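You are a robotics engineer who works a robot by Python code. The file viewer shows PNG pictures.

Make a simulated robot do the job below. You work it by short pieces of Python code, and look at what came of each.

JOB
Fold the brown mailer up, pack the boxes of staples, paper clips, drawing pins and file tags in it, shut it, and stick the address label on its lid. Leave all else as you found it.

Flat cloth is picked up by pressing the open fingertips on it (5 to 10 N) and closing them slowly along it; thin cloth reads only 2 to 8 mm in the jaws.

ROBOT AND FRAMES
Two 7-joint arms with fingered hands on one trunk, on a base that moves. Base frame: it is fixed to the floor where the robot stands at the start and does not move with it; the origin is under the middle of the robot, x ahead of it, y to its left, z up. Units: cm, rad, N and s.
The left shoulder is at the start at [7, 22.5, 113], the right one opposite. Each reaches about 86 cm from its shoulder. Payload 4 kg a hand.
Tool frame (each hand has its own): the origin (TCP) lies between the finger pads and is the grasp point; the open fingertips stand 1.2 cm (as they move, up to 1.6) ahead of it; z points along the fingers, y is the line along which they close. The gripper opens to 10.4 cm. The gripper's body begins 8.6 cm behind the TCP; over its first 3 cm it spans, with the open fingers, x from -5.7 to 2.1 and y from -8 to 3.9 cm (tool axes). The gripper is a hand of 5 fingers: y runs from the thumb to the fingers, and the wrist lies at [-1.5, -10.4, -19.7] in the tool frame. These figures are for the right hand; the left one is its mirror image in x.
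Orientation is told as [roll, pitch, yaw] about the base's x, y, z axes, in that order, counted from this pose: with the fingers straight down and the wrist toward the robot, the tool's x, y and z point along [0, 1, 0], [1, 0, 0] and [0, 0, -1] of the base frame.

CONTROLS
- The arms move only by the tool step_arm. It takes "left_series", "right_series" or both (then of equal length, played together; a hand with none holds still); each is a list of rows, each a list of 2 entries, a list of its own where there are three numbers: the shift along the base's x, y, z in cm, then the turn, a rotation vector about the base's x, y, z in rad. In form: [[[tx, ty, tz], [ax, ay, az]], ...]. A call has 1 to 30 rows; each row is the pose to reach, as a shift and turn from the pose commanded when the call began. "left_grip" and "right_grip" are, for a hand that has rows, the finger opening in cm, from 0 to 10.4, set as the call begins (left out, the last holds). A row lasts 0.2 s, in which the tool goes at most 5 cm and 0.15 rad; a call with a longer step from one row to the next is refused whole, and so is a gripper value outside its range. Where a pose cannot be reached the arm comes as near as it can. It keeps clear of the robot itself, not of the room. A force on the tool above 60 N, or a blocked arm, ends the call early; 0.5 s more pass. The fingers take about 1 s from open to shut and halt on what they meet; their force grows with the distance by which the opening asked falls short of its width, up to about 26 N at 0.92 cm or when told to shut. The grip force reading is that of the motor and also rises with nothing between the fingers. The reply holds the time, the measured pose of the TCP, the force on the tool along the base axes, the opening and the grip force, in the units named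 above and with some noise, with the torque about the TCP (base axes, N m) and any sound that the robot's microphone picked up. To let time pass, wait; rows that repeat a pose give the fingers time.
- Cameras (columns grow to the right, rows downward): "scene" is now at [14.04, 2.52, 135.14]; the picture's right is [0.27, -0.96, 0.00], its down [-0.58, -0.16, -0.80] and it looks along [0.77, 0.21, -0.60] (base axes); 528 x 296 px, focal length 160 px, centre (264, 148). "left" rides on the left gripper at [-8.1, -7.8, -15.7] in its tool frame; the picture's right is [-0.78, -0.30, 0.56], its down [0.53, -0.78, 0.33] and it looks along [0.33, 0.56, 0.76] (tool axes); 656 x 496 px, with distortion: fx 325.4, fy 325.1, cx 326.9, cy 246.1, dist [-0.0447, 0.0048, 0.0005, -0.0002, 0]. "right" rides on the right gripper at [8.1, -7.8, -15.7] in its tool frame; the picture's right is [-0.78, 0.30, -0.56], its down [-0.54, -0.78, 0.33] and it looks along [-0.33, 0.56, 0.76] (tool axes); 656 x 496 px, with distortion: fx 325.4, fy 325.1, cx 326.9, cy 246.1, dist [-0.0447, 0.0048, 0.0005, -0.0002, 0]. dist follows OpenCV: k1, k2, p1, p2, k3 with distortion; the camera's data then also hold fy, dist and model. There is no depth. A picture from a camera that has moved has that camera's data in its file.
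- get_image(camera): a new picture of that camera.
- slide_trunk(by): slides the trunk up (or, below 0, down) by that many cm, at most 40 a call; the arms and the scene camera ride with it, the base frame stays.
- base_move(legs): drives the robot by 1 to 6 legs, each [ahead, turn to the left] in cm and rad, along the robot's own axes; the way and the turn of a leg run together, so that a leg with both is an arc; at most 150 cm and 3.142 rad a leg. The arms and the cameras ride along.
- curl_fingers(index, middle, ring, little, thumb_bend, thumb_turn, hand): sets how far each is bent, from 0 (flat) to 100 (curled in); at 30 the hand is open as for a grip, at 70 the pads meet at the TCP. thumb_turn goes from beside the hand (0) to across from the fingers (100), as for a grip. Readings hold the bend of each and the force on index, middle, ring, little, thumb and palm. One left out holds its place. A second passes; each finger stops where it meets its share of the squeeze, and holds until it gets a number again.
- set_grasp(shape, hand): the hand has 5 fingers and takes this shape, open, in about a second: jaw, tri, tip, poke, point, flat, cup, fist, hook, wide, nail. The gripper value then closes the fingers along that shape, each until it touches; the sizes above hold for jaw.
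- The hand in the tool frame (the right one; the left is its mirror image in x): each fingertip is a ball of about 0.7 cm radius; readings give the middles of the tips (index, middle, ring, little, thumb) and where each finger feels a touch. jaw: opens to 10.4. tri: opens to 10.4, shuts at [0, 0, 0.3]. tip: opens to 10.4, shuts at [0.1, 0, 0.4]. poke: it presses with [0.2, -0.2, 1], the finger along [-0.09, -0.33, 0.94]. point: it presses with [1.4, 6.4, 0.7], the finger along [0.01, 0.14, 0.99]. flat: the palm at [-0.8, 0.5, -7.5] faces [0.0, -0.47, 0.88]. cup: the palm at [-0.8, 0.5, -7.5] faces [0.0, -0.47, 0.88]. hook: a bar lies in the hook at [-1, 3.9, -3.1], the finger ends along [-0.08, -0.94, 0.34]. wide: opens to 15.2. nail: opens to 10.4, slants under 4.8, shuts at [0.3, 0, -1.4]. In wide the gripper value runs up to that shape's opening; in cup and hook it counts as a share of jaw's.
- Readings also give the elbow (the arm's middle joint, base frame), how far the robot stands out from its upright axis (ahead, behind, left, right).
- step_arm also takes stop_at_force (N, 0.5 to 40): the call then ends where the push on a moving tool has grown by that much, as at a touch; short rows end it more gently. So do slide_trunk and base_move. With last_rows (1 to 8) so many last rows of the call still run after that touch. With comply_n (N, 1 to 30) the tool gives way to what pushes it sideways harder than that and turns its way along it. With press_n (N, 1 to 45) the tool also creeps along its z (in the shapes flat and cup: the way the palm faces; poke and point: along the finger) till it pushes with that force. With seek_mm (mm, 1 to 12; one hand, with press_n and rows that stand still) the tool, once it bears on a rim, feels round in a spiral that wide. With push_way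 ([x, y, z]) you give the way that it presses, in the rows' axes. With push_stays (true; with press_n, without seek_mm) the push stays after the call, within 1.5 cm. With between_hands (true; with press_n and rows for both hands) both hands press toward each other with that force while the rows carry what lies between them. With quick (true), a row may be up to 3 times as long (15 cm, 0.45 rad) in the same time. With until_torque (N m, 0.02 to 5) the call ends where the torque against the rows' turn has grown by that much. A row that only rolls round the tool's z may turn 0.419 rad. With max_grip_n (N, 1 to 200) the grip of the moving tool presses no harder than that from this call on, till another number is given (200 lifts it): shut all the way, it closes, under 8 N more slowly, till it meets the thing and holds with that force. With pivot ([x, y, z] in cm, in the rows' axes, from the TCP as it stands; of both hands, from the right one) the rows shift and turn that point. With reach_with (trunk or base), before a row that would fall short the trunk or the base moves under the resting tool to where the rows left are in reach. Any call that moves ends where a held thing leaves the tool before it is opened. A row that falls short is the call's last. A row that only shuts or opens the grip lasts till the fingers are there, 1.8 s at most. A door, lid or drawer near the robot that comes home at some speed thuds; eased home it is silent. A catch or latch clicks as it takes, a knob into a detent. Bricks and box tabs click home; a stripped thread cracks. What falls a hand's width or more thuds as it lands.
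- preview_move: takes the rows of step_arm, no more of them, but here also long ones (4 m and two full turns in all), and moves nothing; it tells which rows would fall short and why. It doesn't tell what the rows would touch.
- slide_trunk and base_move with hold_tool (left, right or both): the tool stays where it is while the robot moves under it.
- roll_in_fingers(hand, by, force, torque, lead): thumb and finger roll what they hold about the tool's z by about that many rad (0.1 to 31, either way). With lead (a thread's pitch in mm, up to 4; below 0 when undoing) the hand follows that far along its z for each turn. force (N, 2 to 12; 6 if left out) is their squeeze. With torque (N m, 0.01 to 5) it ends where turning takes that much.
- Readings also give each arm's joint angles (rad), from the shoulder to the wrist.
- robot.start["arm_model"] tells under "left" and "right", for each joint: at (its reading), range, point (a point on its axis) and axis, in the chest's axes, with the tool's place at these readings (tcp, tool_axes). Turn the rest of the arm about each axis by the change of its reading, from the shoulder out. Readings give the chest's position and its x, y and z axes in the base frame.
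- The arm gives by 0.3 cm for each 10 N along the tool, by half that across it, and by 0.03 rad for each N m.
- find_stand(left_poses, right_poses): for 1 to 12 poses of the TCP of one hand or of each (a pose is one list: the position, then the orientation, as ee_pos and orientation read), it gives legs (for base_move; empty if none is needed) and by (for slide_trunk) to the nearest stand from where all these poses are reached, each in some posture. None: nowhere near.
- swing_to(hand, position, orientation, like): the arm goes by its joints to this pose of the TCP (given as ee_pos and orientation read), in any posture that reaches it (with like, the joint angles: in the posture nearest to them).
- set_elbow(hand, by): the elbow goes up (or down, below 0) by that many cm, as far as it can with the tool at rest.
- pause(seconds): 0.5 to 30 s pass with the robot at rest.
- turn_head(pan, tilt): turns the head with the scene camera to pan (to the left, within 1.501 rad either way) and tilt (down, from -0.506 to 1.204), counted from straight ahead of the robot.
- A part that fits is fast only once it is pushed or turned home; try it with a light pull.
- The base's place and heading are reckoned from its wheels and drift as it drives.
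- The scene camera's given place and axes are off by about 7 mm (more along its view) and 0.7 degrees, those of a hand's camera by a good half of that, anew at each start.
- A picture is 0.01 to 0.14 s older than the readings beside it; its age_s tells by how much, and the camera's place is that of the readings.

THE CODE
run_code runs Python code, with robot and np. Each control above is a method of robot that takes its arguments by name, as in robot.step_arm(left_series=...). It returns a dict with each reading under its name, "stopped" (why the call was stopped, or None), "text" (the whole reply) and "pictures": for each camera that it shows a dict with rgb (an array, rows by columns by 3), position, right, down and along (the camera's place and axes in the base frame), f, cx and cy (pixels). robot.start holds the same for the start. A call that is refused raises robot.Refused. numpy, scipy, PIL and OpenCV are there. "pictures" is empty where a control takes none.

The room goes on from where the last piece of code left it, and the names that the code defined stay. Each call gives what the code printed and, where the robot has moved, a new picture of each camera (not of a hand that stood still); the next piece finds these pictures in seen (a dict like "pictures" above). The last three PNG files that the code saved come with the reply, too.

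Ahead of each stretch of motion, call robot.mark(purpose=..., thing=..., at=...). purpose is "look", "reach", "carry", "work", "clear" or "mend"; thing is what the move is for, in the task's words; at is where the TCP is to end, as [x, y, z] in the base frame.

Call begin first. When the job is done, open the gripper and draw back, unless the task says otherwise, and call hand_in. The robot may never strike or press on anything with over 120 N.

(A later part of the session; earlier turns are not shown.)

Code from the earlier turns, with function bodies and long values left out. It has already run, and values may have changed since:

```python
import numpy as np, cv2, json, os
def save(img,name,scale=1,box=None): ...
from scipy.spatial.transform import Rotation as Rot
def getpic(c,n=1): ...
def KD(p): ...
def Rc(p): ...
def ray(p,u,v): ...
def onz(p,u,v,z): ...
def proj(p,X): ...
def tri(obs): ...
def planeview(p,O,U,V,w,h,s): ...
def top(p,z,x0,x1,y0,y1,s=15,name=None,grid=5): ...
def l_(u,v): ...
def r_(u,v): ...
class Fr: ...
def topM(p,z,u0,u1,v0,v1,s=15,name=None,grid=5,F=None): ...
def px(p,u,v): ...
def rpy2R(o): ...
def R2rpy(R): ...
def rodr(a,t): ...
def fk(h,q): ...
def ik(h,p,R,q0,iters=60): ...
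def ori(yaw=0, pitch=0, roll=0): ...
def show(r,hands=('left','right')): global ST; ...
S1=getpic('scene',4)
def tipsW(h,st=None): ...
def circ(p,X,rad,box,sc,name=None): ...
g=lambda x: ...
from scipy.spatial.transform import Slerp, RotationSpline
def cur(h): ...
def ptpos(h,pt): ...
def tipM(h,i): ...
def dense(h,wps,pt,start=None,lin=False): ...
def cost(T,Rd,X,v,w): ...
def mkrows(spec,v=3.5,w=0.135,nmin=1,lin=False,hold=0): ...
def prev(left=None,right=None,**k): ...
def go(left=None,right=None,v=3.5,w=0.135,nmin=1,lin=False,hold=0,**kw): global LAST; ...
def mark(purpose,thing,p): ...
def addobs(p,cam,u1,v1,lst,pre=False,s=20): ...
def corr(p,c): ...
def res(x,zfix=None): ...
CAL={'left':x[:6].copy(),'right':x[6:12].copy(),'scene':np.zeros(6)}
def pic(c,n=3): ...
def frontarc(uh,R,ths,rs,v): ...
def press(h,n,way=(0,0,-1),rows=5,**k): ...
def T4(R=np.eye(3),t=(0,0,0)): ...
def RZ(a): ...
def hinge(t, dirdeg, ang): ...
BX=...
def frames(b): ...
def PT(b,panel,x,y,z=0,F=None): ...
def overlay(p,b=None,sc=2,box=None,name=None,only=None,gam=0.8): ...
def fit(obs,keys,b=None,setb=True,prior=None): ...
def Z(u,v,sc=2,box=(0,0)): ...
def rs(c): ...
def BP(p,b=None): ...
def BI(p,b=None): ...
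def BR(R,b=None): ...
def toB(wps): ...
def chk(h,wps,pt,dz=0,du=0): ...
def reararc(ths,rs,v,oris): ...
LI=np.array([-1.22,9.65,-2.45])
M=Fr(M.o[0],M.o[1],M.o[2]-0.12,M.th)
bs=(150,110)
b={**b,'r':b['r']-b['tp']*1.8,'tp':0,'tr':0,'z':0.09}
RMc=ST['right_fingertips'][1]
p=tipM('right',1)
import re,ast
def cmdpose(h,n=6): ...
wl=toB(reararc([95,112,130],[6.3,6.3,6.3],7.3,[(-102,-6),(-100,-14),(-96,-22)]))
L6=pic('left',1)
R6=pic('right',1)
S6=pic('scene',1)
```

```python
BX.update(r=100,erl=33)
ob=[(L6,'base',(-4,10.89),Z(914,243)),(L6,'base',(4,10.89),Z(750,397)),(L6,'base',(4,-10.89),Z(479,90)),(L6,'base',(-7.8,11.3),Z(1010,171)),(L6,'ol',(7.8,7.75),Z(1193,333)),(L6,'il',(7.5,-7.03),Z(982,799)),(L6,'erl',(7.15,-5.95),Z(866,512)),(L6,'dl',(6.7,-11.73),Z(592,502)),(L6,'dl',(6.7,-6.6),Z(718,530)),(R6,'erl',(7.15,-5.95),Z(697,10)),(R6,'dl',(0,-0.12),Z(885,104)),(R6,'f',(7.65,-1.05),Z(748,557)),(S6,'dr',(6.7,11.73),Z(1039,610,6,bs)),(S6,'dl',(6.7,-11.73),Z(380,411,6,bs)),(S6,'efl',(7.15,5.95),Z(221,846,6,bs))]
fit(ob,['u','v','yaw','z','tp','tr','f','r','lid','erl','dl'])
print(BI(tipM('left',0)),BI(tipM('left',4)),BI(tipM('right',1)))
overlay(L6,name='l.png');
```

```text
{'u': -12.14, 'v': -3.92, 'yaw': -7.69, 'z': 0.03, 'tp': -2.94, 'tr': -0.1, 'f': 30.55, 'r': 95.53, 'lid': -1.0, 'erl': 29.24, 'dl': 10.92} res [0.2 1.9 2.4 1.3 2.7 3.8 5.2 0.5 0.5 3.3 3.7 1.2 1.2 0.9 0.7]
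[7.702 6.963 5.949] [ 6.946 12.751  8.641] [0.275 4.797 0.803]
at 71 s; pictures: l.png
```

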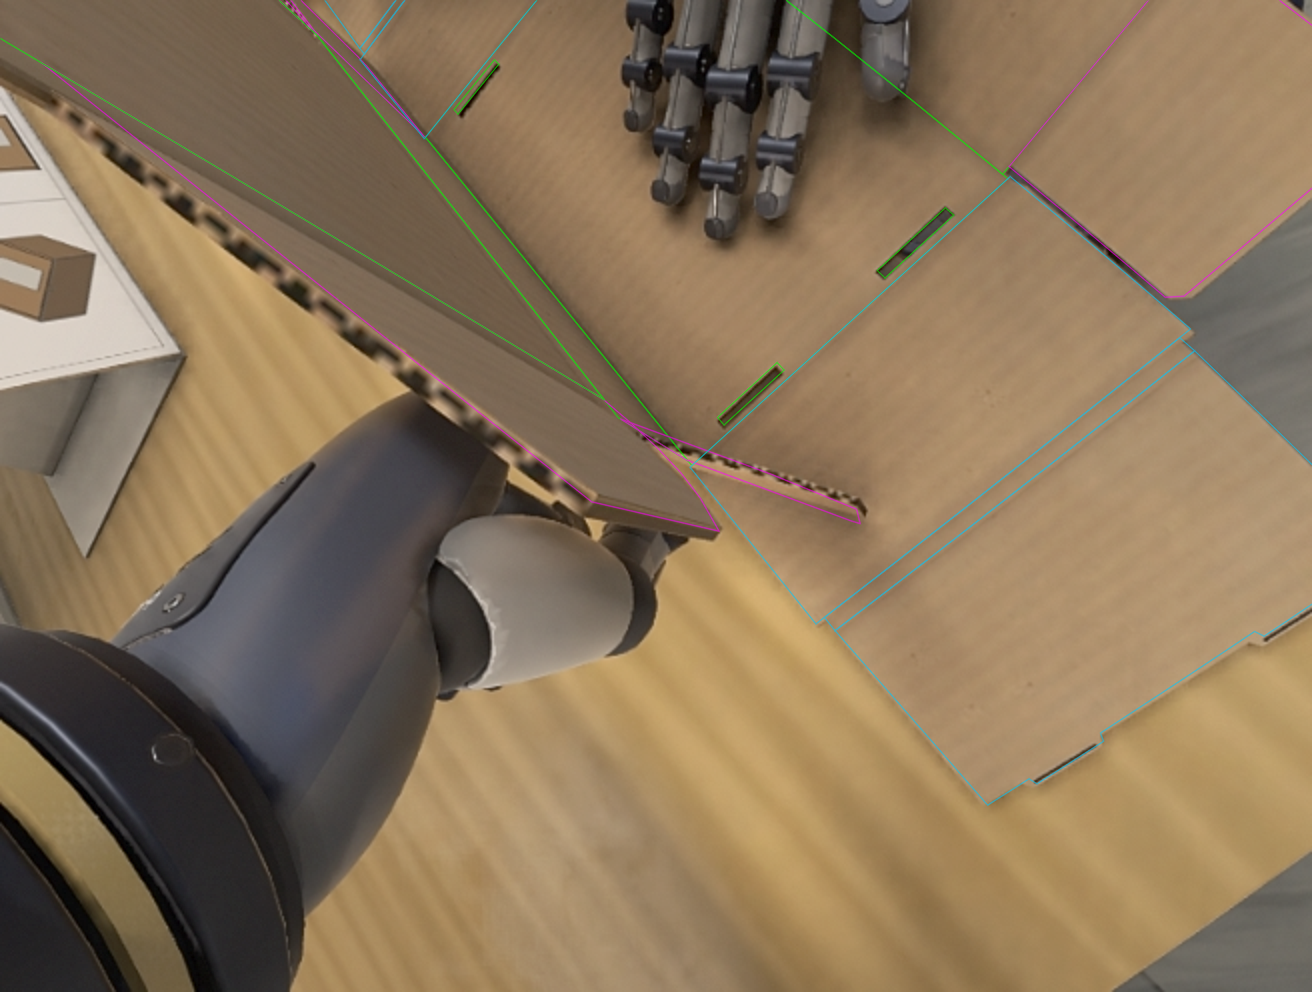

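```python
Bold={**BX,'u':-10.76,'v':-4.14,'yaw':-11.65}
CMD={'left':(wl[-1][0]-wl[-1][1]@LI,wl[-1][1]),'right':None}
def startpose(h):
    if np.linalg.norm(ST[h+'_ft_force'])<2.2 and max(ST[h+'_finger forces'])<1.2: return cur(h)
    if CMD.get(h) is not None: return CMD[h]
    return cmdpose(h)[:2]
def mkrows(spec,v=3.5,w=0.135,nmin=1,lin=False,hold=0,meas=False):
    D={h:dense(h,*sp,start=(cur(h) if meas else startpose(h)),lin=lin) for h,sp in spec.items()}
    C={h:cost(*D[h],v[h] if isinstance(v,dict) else v,w) for h in D}
    need=max(c[-1] for c in C.values())
    n=max(nmin,int(np.ceil(need+(1 if need>2 else 0))))
    wt=np.ones(n)
    if n>2: wt[0]=wt[-1]=0.5
    f=np.cumsum(wt)/wt.sum()
    out={};global ENDP;ENDP={}
    for h in D:
        T,Rd,X=D[h];idx=np.interp(f*C[h][-1],C[h],np.arange(len(T)))
        Ti=np.array([np.interp(idx,np.arange(len(T)),T[:,k]) for k in range(3)]).T
        Ri=Slerp(np.arange(len(T)),Rd)(np.clip(idx,0,len(T)-1))
        rows=[[(M.R@(Ti[i]-T[0])).round(3).tolist(),(M.R@(Ri[i]*Rd[0].inv()).as_rotvec()).round(4).tolist()] for i in range(n)]
        out[h+'_series']=rows+[rows[-1]]*hold;ENDP[h]=(T[-1],Rd[-1].as_matrix())
    return out
def go(left=None,right=None,v=3.5,w=0.135,nmin=1,lin=False,hold=0,meas=False,**kw):
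    spec={h:s for h,s in(('left',left),('right',right)) if s}
    rows=mkrows(spec,v,w,nmin,lin,hold,meas)
    r=robot.step_arm(**rows,**kw);show(r)
    for h in spec: CMD[h]=None if (meas or r['stopped'] or 'press_n' in kw or 'comply_n' in kw) else ENDP[h]
    return r
def press(h,n,way=(0,0,-1),rows=5,**k):
    CMD[h]=None
    return show(robot.step_arm(**{h+'_series':[[[0,0,0],[0,0,0]]]*rows},press_n=n,push_way=(M.R@np.array(way,float)).tolist(),push_stays=True,**k))
def look(b=None,cams='lrs',sbox=(150,110,380,296),n=1):
    global L6,R6,S6,bs
    L6=pic('left',n);R6=pic('right',n);S6=pic('scene',n);bs=sbox
    if 'l' in cams: overlay(L6,b,name='l.png')
    if 'r' in cams: overlay(R6,b,name='r.png')
    if 's' in cams: overlay(S6,b,sc=6,box=sbox,name='s.png')
BX.update(tp=0,tr=0,z=0.09)
mark('mend','brown mailer rear ear',BP([-3,12,-3]))
go(left=(toB([([8.9,7.3,6.3],ori(-104,-8))]),LI),v=1.2)
print(BI(tipM('left',0)),BI(tipM('right',1)))
p=tipM('right',1);RMc=ST['right_fingertips'][1]
wr=toB([([1.6,11,p[2]],ori(27,17)),([2.6,15.8,p[2]],ori(22,16)),([6.05,16.8,p[2]],ori(22,16))])
prev(right=(wr,RMc),v=1.5,meas=True)
```

```text
t 71.8 stopped: stopped in row 3 (left hand): the held thing left the tool; the commanded pose is now the measured one
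  left M [-0.14 11.36  6.75] F [ 8.  -0.3  1.6] w 5.14 ff [8.6, 0.1, 0.1, 0.1, 0.1, 0.0]
  right M [-20.36  -1.96  -4.48] F [-5.8 -0.2 14.3] w 0.01 ff [0.0, 14.9, 0.1, 0.1, 0.6, 0.0]
  > left joints allow a turn about the tool's z of: [2.269, -3.316]
  > stopped in row 3 (left hand): the held thing left the tool; the commanded pose is now the measured one
[7.82  6.997 6.122] [0.483 4.794 0.773]
11 rows: right hand would fall short: row 7, 8, 9, 10, 11 (row 7: the arm would meet the robot's body; short by 1.7 cm and 0.017 rad; no clear posture reaches the last pose from here; it does with the base -10.0 cm ahead and 0.0 to the left and the trunk moved by -15.0; it does with the tool turned by [0.052, 0.262, 0.035] rad about the base axes; with reach_with the robot looks for a place from which the rows are in reach)
right fingertips at the last pose, as now bent (base frame): [[44.0, 45.8, 75.7], [46.1, 44.5, 75.4], [46.7, 42.2, 75.7], [45.8, 38.9, 76.1], [38.7, 45.7, 76.8]]
at 72 s; pictures: scene, left
```

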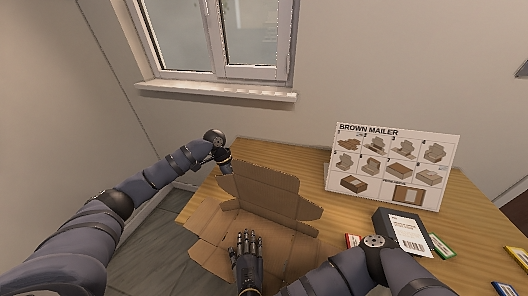

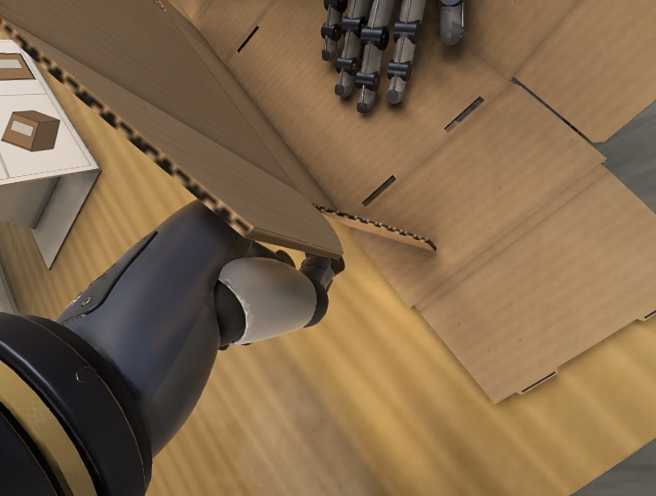

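```python
go(left=(toB([([8.9,7.3,6.3],ori(-104,-8))]),LI),v=1.2,meas=True)
print(BI(tipM('left',0)),BI(tipM('right',1)))
p=tipM('right',1);RMc=ST['right_fingertips'][1]
for yw,pt_ in[(22,5),(28,10),(35,12),(40,16),(30,5)]:
    wr=toB([([1.6,11,p[2]],ori(yw+3,pt_+2)),([2.6,15.8,p[2]],ori(yw,pt_)),([6.05,16.8,p[2]],ori(yw,pt_))])
    print(yw,pt_,end=' ');prev(right=(wr,RMc),v=1.5,meas=True)
```

```text
t 72.7 stopped: None
  left M [ 2.26 10.82  5.32] F [2.4 1.6 0. ] w 4.87 ff [2.4, 0.0, 0.0, 0.0, 0.0, 0.1]
  right M [-20.34  -2.02  -4.5 ] F [-6.  -0.9 15.8] w 0.01 ff [0.0, 14.9, 0.0, 0.0, 1.0, 0.0]
  > left joints allow a turn about the tool's z of: [1.745, -3.316]
[8.213 7.651 6.127] [0.432 4.806 0.612]
22 5 11 rows: right hand would fall short: row 7, 8, 9, 10, 11 (row 7: the arm would meet the robot's body; short by 1.6 cm and 0.017 rad; no clear posture reaches the last pose from here; it does with the base -10.0 cm ahead and 0.0 to the left and the trunk moved by -15.0; it does with the tool turned by [0.052, 0.262, 0.0] rad about the base axes; with reach_with the robot looks for a place from which the rows are in reach)
right fingertips at the last pose, as now bent (base frame): [[44.0, 45.8, 75.6], [46.1, 44.4, 75.0], [46.7, 42.2, 75.6], [45.9, 39.0, 76.6], [38.8, 45.9, 77.6]]
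28 10 11 rows: right hand would fall short: row 8, 9, 10, 11 (row 8: the arm would meet the robot's body; short by 1.5 cm and 0.017 rad; the last pose is in reach with the trunk moved by -5.0 cm; with reach_with the robot looks for a place from which the rows are in reach)
right fingertips at the last pose, as now bent (base frame): [[43.9, 45.6, 75.5], [46.1, 44.5, 75.1], [47.0, 42.3, 75.6], [46.4, 39.0, 76.3], [38.6, 45.0, 77.1]]
35 12 11 rows: every row is in reach
right fingertips at the last pose, as now bent (base frame): [[43.8, 45.4, 75.5], [46.1, 44.5, 75.1], [47.2, 42.5, 75.5], [47.1, 39.0, 76.1], [38.6, 44.1, 76.9]]
40 16 11 rows: every row is in reach
right fingertips at the last pose, as now bent (base frame): [[43.7, 45.2, 75.4], [46.2, 44.6, 75.1], [47.4, 42.6, 75.5], [47.5, 39.1, 75.9], [38.6, 43.4, 76.5]]
30 5 11 rows: right hand would fall short: row 9 (row 9: the arm would meet the robot's body; short by 0.6 cm and 0.0 rad; another posture of the arm reaches the last pose; with reach_with the robot looks for a place from which the rows are in reach)
right fingertips at the last pose, as now bent (base frame): [[43.9, 45.5, 75.5], [46.1, 44.4, 75.1], [47.0, 42.3, 75.6], [46.7, 39.0, 76.5], [38.7, 44.9, 77.5]]
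at 73 s; pictures: scene, left
```

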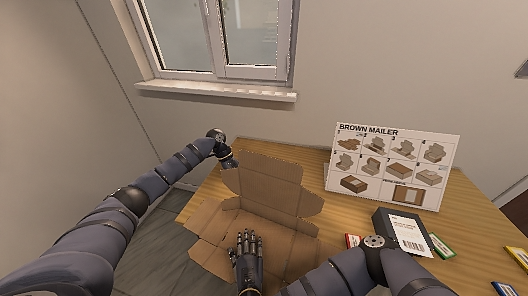

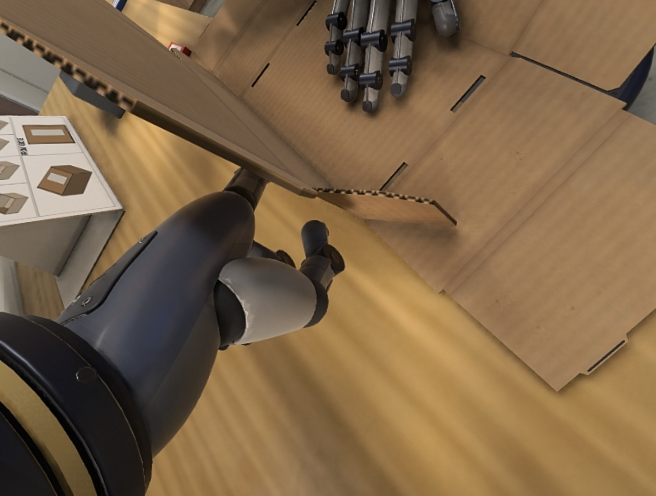

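```python
wr=toB([([6.0,2.0,p[2]],ori(33,10))])
go(right=(wr,RMc),v=1.4,meas=True,press_n=6,push_way=[0,0,-1],hold=1)
print([BI(tipM('right',i)) for i in range(4)],BI(tipM('left',0)))
d=M.R@BR(np.eye(3))@np.array([3.6,0,0])
rows=[[(d*f).tolist(),[0,0,0]] for f in(0.1,0.3,0.5,0.7,0.9,1)]
r=show(robot.step_arm(left_series=rows,right_series=rows));CMD={'left':None,'right':None}
BX.update(u=BX['u']+3.4,v=BX['v']-0.45,r=90)
look()
```

```text
t 75.0 stopped: None
  left M [ 2.41 10.86  5.19] F [ 2.9 -2.2  1.1] w 4.64 ff [3.3, 0.0, 0.0, 0.0, 0.0, 0.1]
  right M [-15.63  -5.9   -2.77] F [-5.6  5.4 12. ] w 0.01 ff [0.0, 12.3, 0.1, 0.1, 0.0, 0.0]
  > right joints allow a turn about the tool's z of: [1.396, -2.443]
[array([3.798, 3.78 , 1.347]), array([5.697, 2.463, 0.707]), array([6.504, 0.069, 1.496]), array([ 5.504, -3.117,  2.012])] [8.614 8.025 5.824]
t 77.5 stopped: None
  left M [ 6.23 10.24  5.11] F [ 2.8 -0.2 -0.9] w 5.32 ff [2.6, 0.1, 0.1, 0.0, 0.0, 0.0]
  right M [-11.83  -6.74  -2.9 ] F [-4.6 -1.5 10.8] w 0.01 ff [0.0, 11.0, 0.0, 0.0, 0.1, 0.1]
  > left joints allow a turn about the tool's z of: [1.571, -2.967]
  > right joints allow a turn about the tool's z of: [1.571, -2.618]
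at 78 s; pictures: scene, right, left, l.png, r.png, s.png
```

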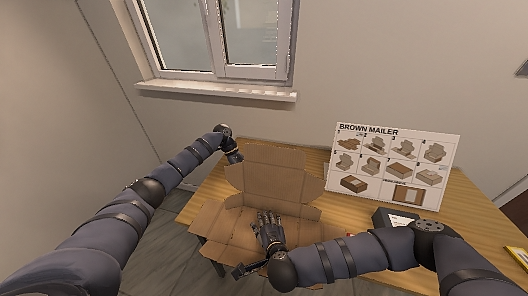

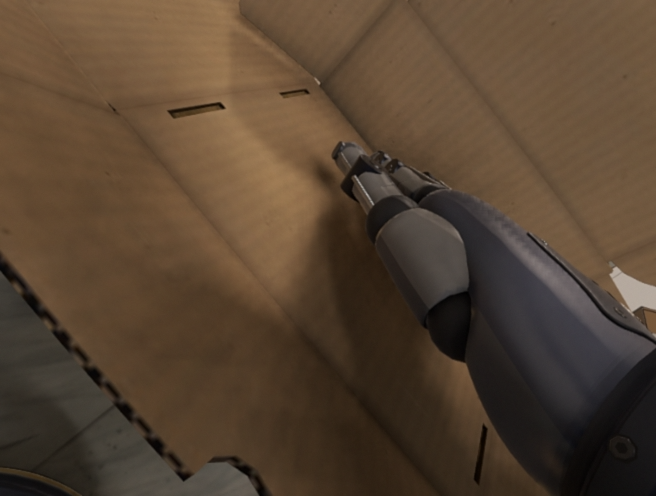

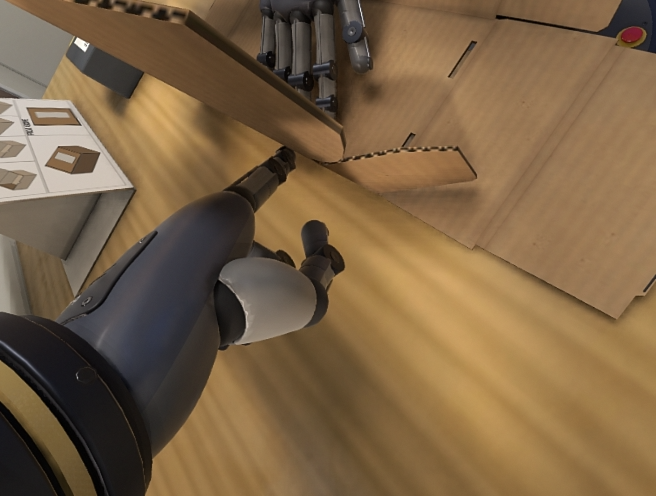

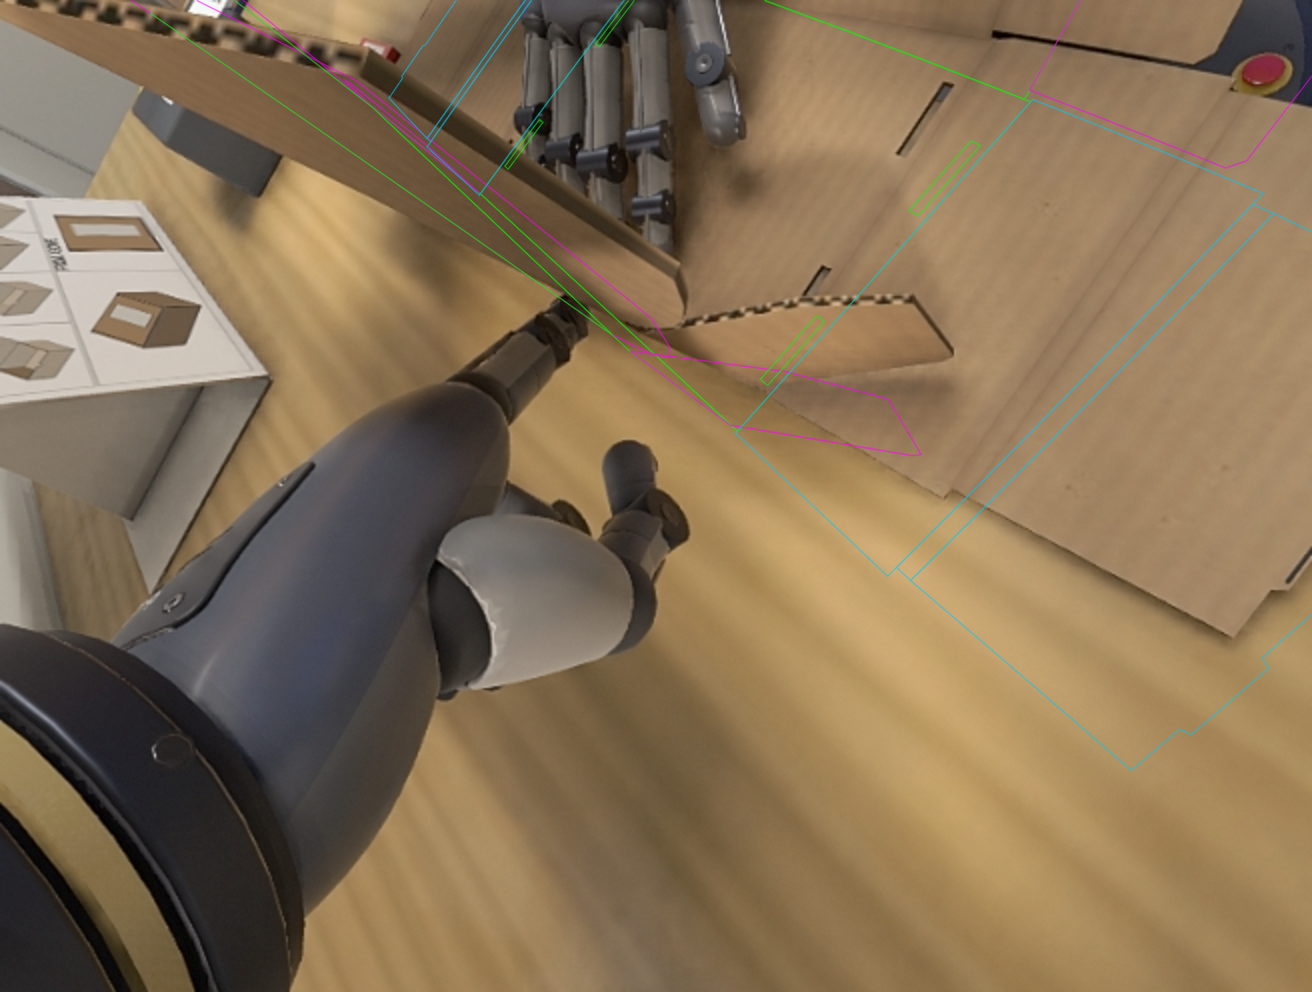

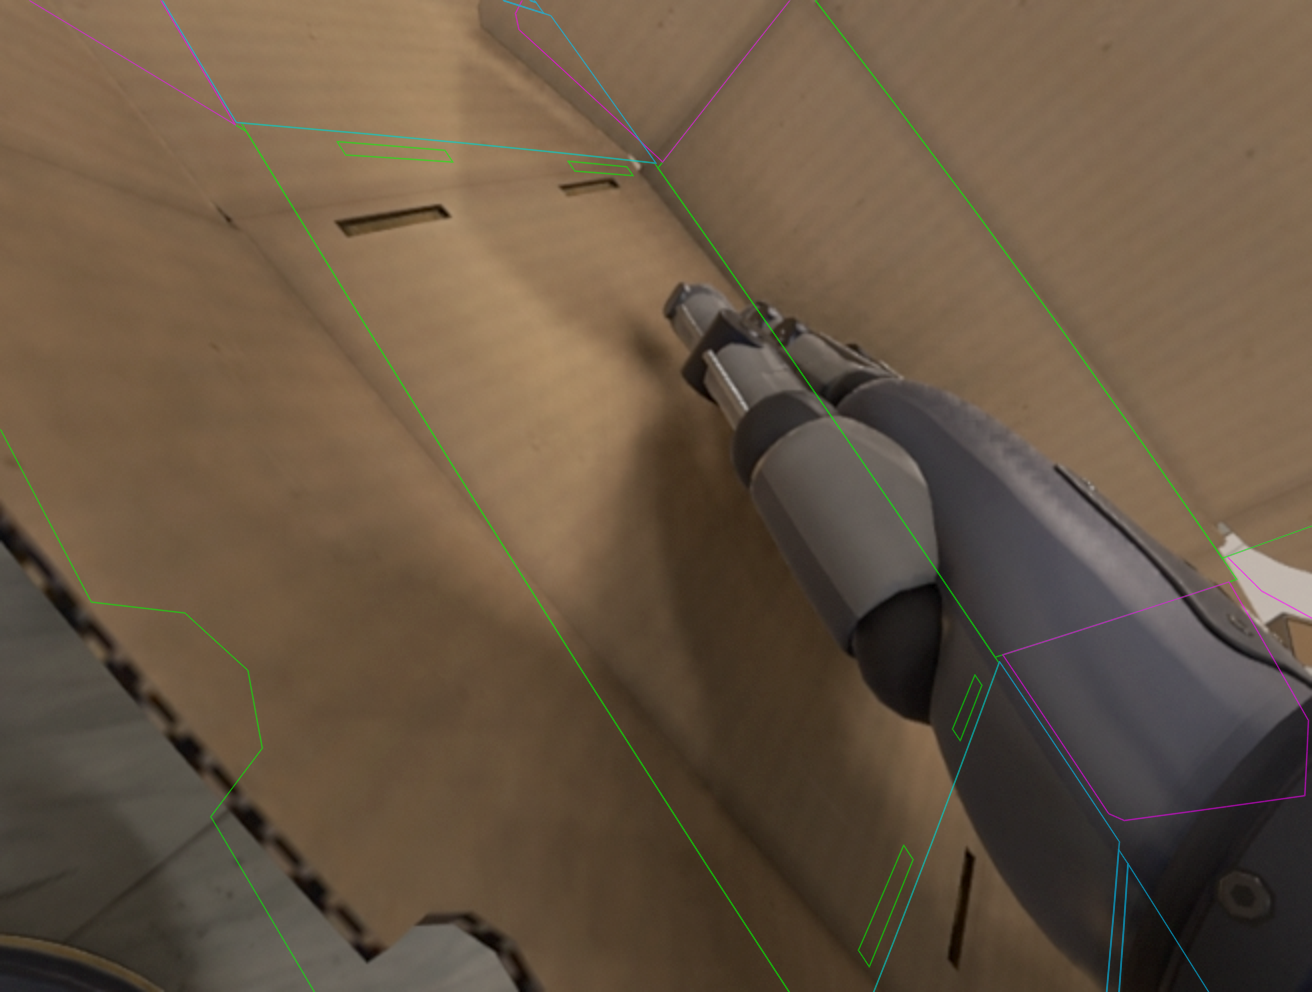

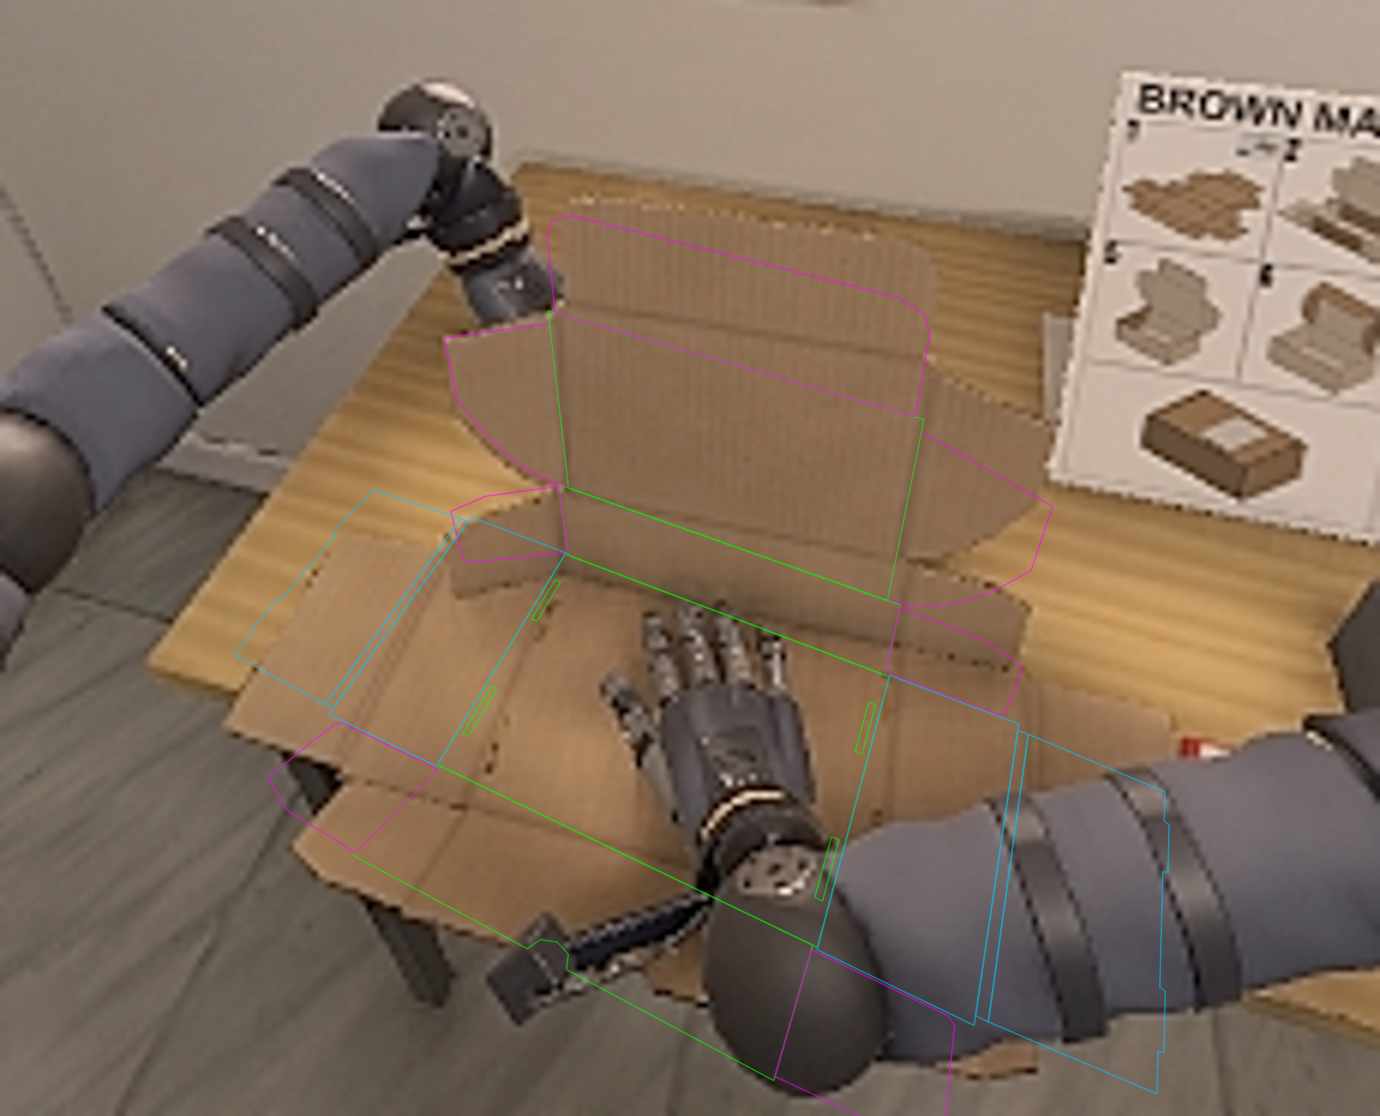

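```python
ob=[(L6,'base',(-4,10.89),Z(924,119)),(L6,'base',(-7.8,11.3),Z(993,34)),(L6,'ol',(7.8,-7.75),Z(945,497)),(L6,'il',(7.5,-7.03),Z(1231,635)),(L6,'erl',(7.15,-5.95),Z(913,297)),(L6,'dl',(6.7,-11.73),Z(368,57)),(L6,'dl',(6.7,-6.6),Z(682,268)),(R6,'base',(-4,10.89),Z(393,219)),(R6,'base',(4,10.89),Z(589,186)),(R6,'base',(-4,-10.89),Z(962,909)),(R6,'f',(7.65,-1.05),Z(368,955)),(S6,'dr',(6.7,11.73),Z(1060,427,6,bs)),(S6,'dl',(6.7,-11.73),Z(447,338,6,bs)),(S6,'ir',(7.5,7.03),Z(1172,717,6,bs))]
fit(ob,['u','v','yaw','f','r','lid','erl','dl'])
print([BI(tipM('right',i)) for i in range(4)],BI(tipM('left',0)))
print('wing',PT(BX,'ir',7.75,5.3),PT(BX,'ir',7.5,7.03),'red',M.m(onz(S6,*Z(1181,741,6,bs),M.o[2]+1.5)))
S1c=corr(S1,CAL['scene']);print('red before',M.m(onz(S1c,345.5,235,M.o[2]+1.5)))
```

```text
{'u': -8.78, 'v': -5.87, 'yaw': 1.59, 'f': 33.57, 'r': 84.05, 'lid': -1.6, 'erl': 31.86, 'dl': 7.97} res [1.2 0.9 0.9 2.2 1.4 0.7 4.1 2.  2.5 3.1 0.3 1.4 0.7 0.9]
[array([4.946, 4.048, 1.182]), array([6.723, 2.256, 0.608]), array([ 6.736, -0.135,  0.967]), array([ 5.374, -3.045,  1.844])] [9.509 7.109 6.405]
wing [ -2.715 -33.311   0.09 ] [ -0.992 -33.014   0.09 ] red [ -3.033 -33.19    1.5  ]
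red before [ -3.672 -32.83    1.5  ]
at 78 s; pictures: none, as the robot has not moved
```

```python
p=tipM('right',1);RMc=ST['right_fingertips'][1]
wr=toB([([5.6,6,p[2]],ori(26,11)),([4.6,11.5,p[2]],ori(28,12))])
prev(right=(wr,RMc),v=1.5,meas=True)
go(right=(wr,RMc),v=1.4,meas=True,press_n=9,push_way=[0,0,-1],hold=1,push_stays=True)
print([BI(tipM('right',i)) for i in range(4)],BI(tipM('left',0)))
look()
```

```text
8 rows: every row is in reach
right fingertips at the last pose, as now bent (base frame): [[45.0, 39.4, 76.2], [47.4, 38.6, 75.6], [48.5, 36.5, 76.0], [48.6, 33.2, 76.8], [40.1, 37.8, 77.6]]
t 80.0 stopped: None
  left M [ 6.14 10.28  4.95] F [ 1.1  0.2 -0.8] w 5.08 ff [1.2, 0.1, 0.1, 0.0, 0.0, 0.0]
  right M [-13.42   1.54  -3.41] F [-0.  -2.7  8.8] w 0.01 ff [0.0, 8.5, 0.1, 0.0, 0.1, 0.0]
  > right joints allow a turn about the tool's z of: [0.698, -1.745]
[array([ 3.092, 12.817,  1.035]), array([ 5.009, 11.314,  0.624]), array([5.16 , 8.763, 0.837]), array([3.959, 5.758, 1.625])] [9.931 7.351 6.08 ]
at 80 s; pictures: scene, right, l.png, r.png, s.png
```

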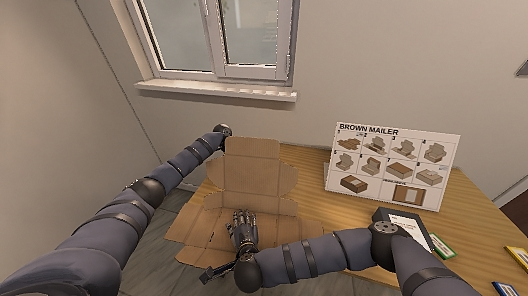

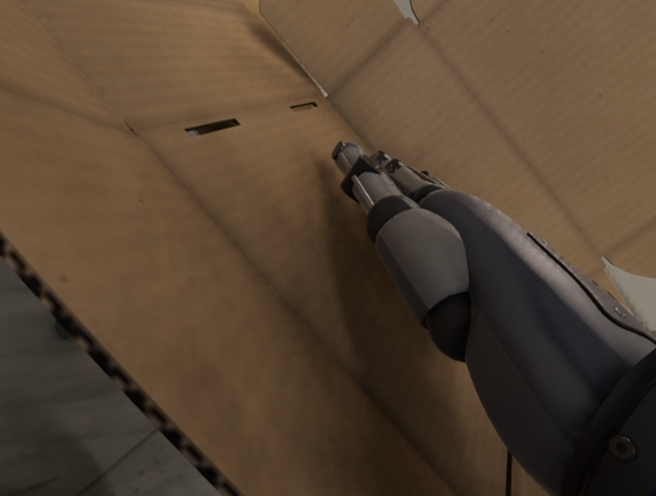

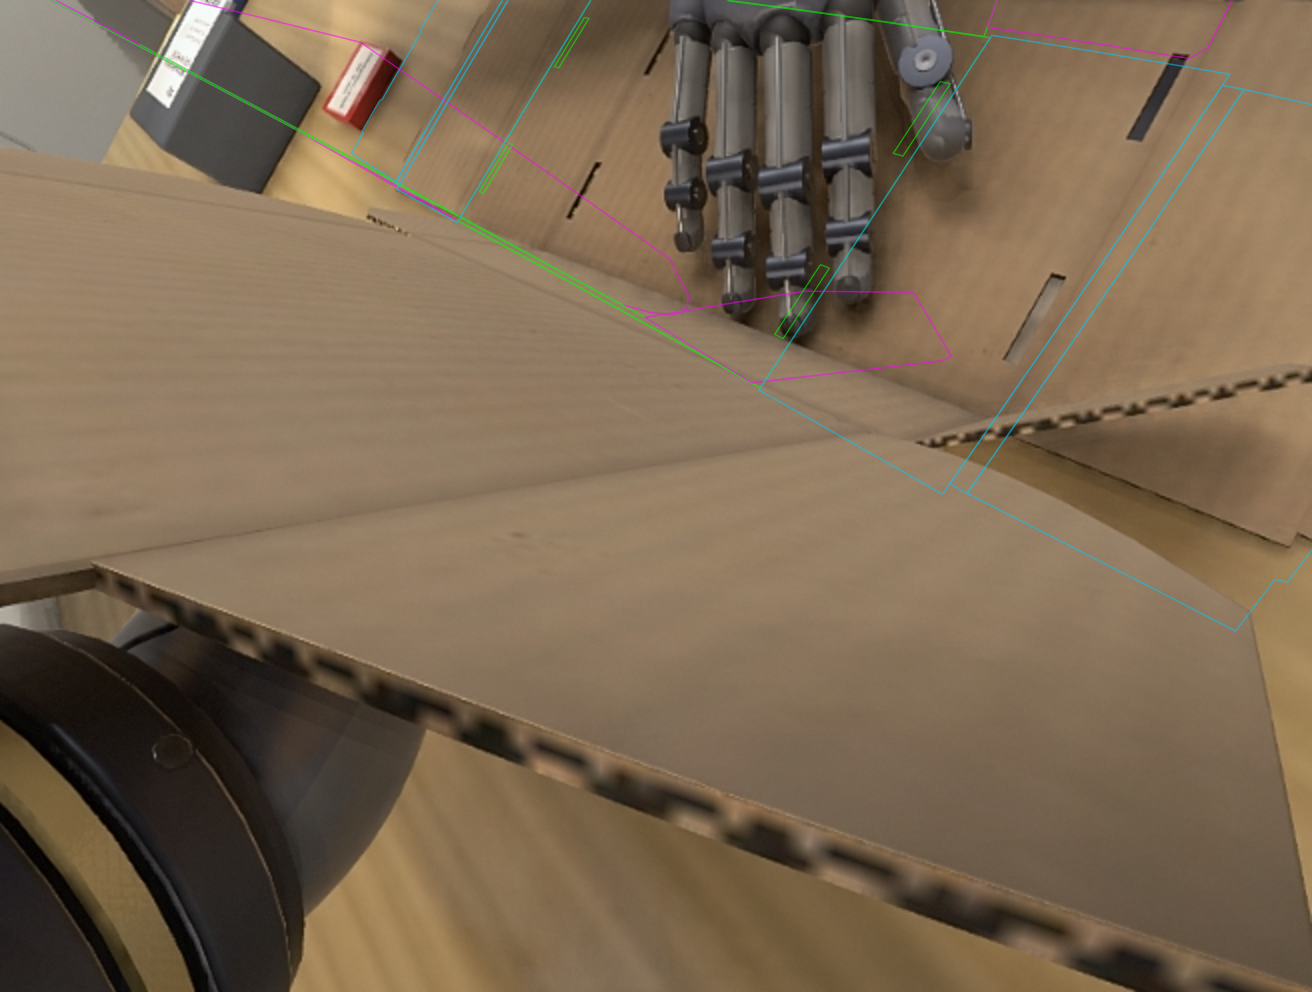

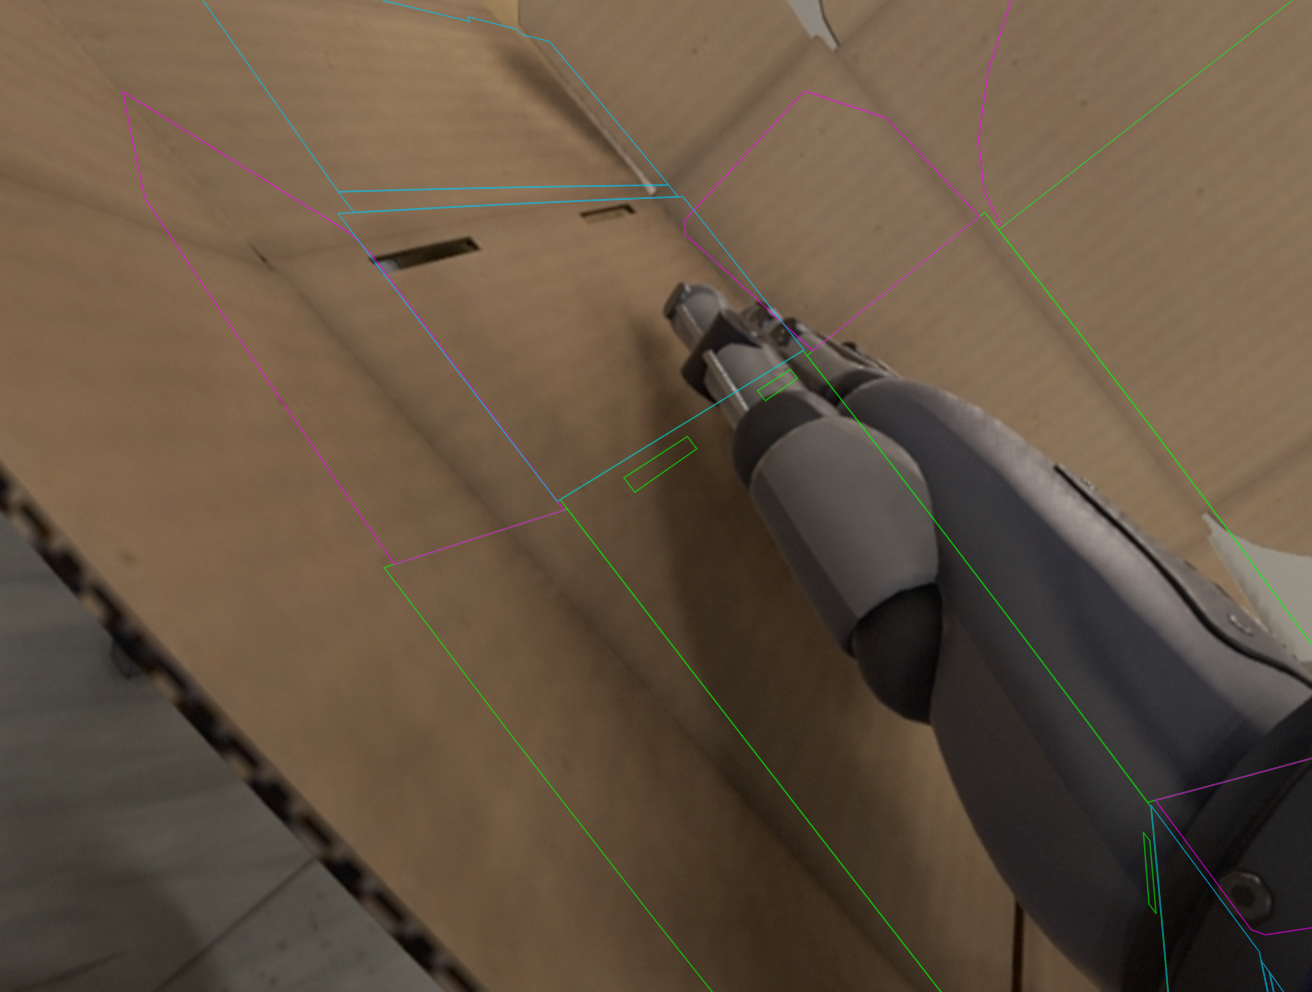

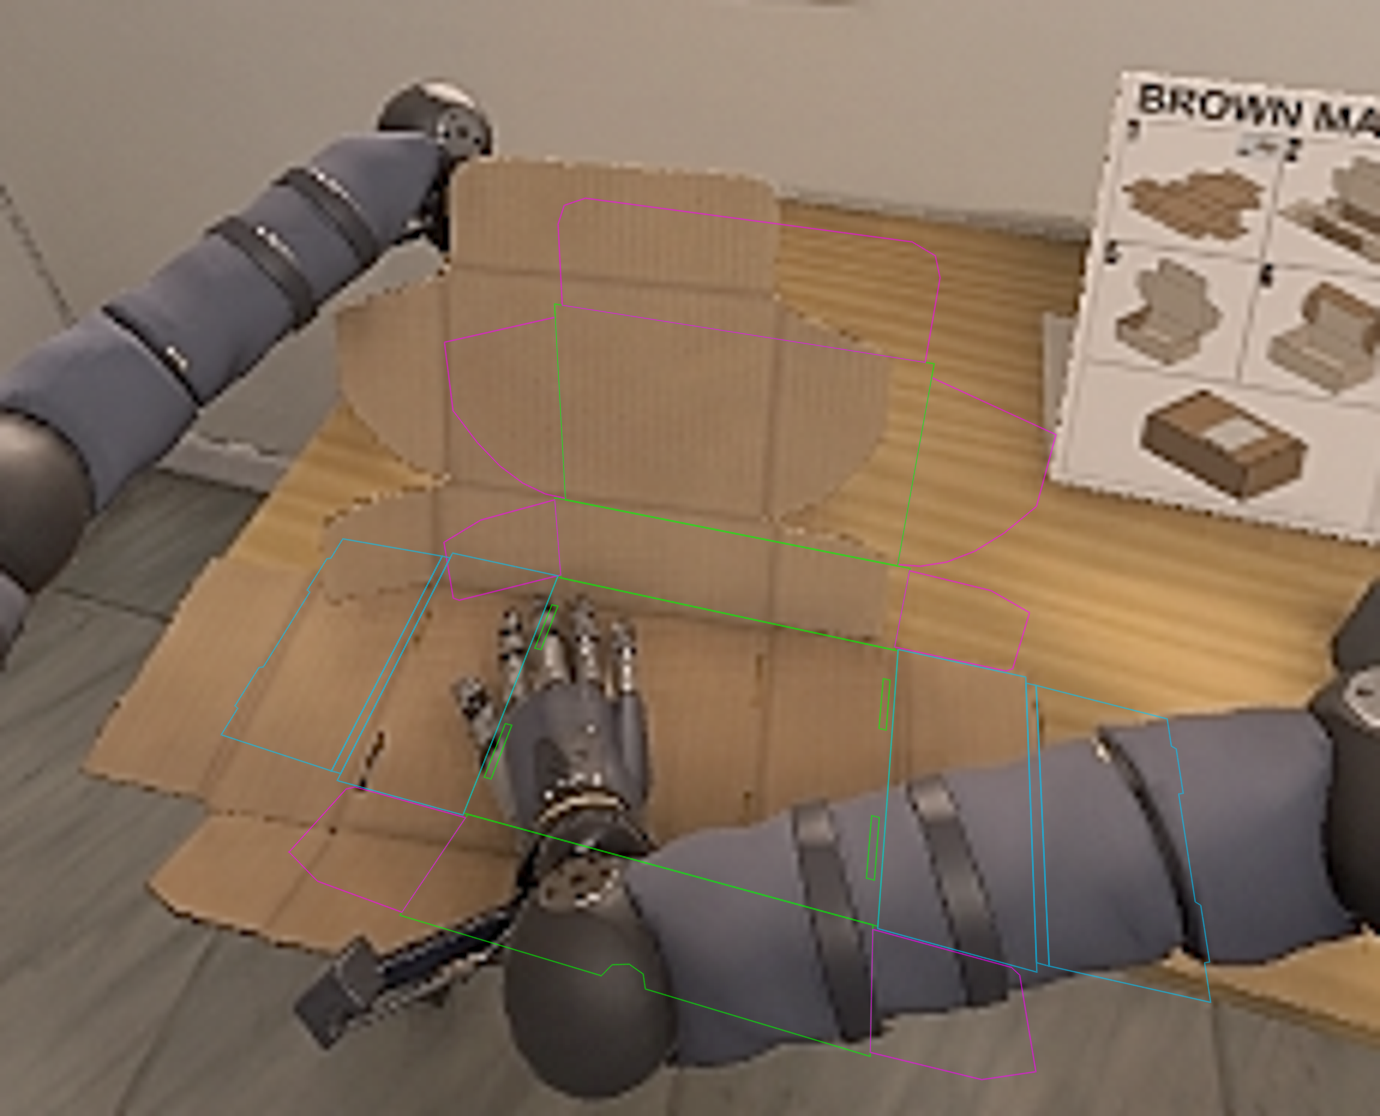

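```python
BX.update(v=2.5,u=-10,yaw=6,r=72)
ob=[(L6,'base',(-4,10.89),Z(1158,97)),(L6,'base',(4,10.89),Z(1034,317)),(L6,'base',(4,-10.89),Z(585,190)),(L6,'ol',(7.8,-7.75),Z(1289,545)),(L6,'dl',(0,-14.1),Z(96,566)),(L6,'dl',(6.7,-6.6),Z(1250,612)),(R6,'base',(-4,10.89),Z(425,254)),(R6,'base',(4,10.89),Z(607,213)),(R6,'dl',(0,-0.12),Z(836,46)),(R6,'erl',(6.8,-0.3),Z(519,30)),(S6,'dr',(6.7,11.73),Z(891,365,6,bs)),(S6,'dl',(6.7,-11.73),Z(335,313,6,bs)),(S6,'efl',(7.15,5.95),Z(147,885,6,bs)),(S6,'il',(7.5,7.03),Z(84,771,6,bs))]
fit(ob,['u','v','yaw','f','r','lid','erl','dl'])
print([BI(tipM('right',i)) for i in range(4)],BI(tipM('left',0)),BI(tipM('left',4)),'cam',BI(M.m(L6['position'])))
print(BI(PT(BX,'dl',6.7,-11.73)),BI(PT(BX,'dl',6.7,-6.6)))
```

```text
{'u': -10.55, 'v': 1.43, 'yaw': 6.48, 'f': 34.29, 'r': 68.28, 'lid': -1.88, 'erl': 19.79, 'dl': 10.84} res [1.1 1.1 0.6 1.  0.6 0.  2.2 2.7 1.9 2.2 0.8 0.1 0.5 0.9]
[array([5.116, 5.058, 1.035]), array([6.898, 3.397, 0.624]), array([6.83 , 0.842, 0.837]), array([ 5.377, -2.049,  1.625])] [11.463 -0.971  6.08 ] [14.358  4.822  6.992] cam [13.354 15.692 22.037]
[14.021 17.04  18.451] [11.968 17.04  13.75 ]
at 80 s; pictures: none, as the robot has not moved
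```

```python
wl=toB([([12.3,4,7.8],ori(-106,0))]+reararc([58,42,31],[10.5,11,11],9,[(-100,6),(-88,10),(-78,12)])+[([15,19.5,5.2],ori(-72,8)),([10,22,6.5],ori(-76,-5)),([5.0,19.5,7.0],ori(-88,-20)),([4.6,14.6,1.7],ori(-98,-24))])
print(np.round([BI(w[0]) for w in wl],1));chk('left',wl,LI);prev(left=(wl,LI),v=2.6)
```

```text
[[12.3  4.   7.8]
 [13.9  9.   8.6]
 [16.4  9.   6.9]
 [17.5  9.   5.1]
 [15.  19.5  5.2]
 [10.  22.   6.5]
 [ 5.  19.5  7. ]
 [ 4.6 14.6  1.7]]
['d55 m0.45', 'd58 m0.44', 'd58 m0.57', 'd56 m0.71', 'd57 m0.65', 'd53 m0.64', 'd46 m0.56', 'd46 m0.58']
20 rows: every row is in reach
left fingertips at the last pose, as now bent (base frame): [[40.3, 47.4, 77.9], [40.0, 55.9, 85.0], [41.4, 56.4, 85.6], [42.5, 56.6, 86.0], [38.1, 52.9, 80.6]]
at 80 s; pictures: scene
```

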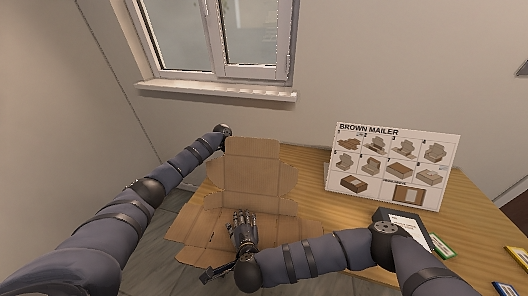

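```python
mark('reach','brown mailer left wing',BP([6,29,8]))
go(left=(wl[:-1],LI),v=2.8)
print(BI(tipM('left',0)))
BX.update(r=37,erl=30)
look()
```

```text
t 83.9 stopped: None
  left M [-7.98 31.24  7.95] F [0.3 0.2 0.7] w 5.16 ff [0.0, 0.0, 0.0, 0.0, 0.1, 0.0]
  right M [-13.53   1.79  -3.33] F [ 0.9 -1.7  9. ] w 0.01 ff [0.1, 9.0, 0.0, 0.1, 0.1, 0.1]
  > left joints allow a turn about the tool's z of: [2.269, -2.618]
[ 4.989 19.428  7.008]
at 84 s; pictures: scene, left, l.png, r.png, s.png
```

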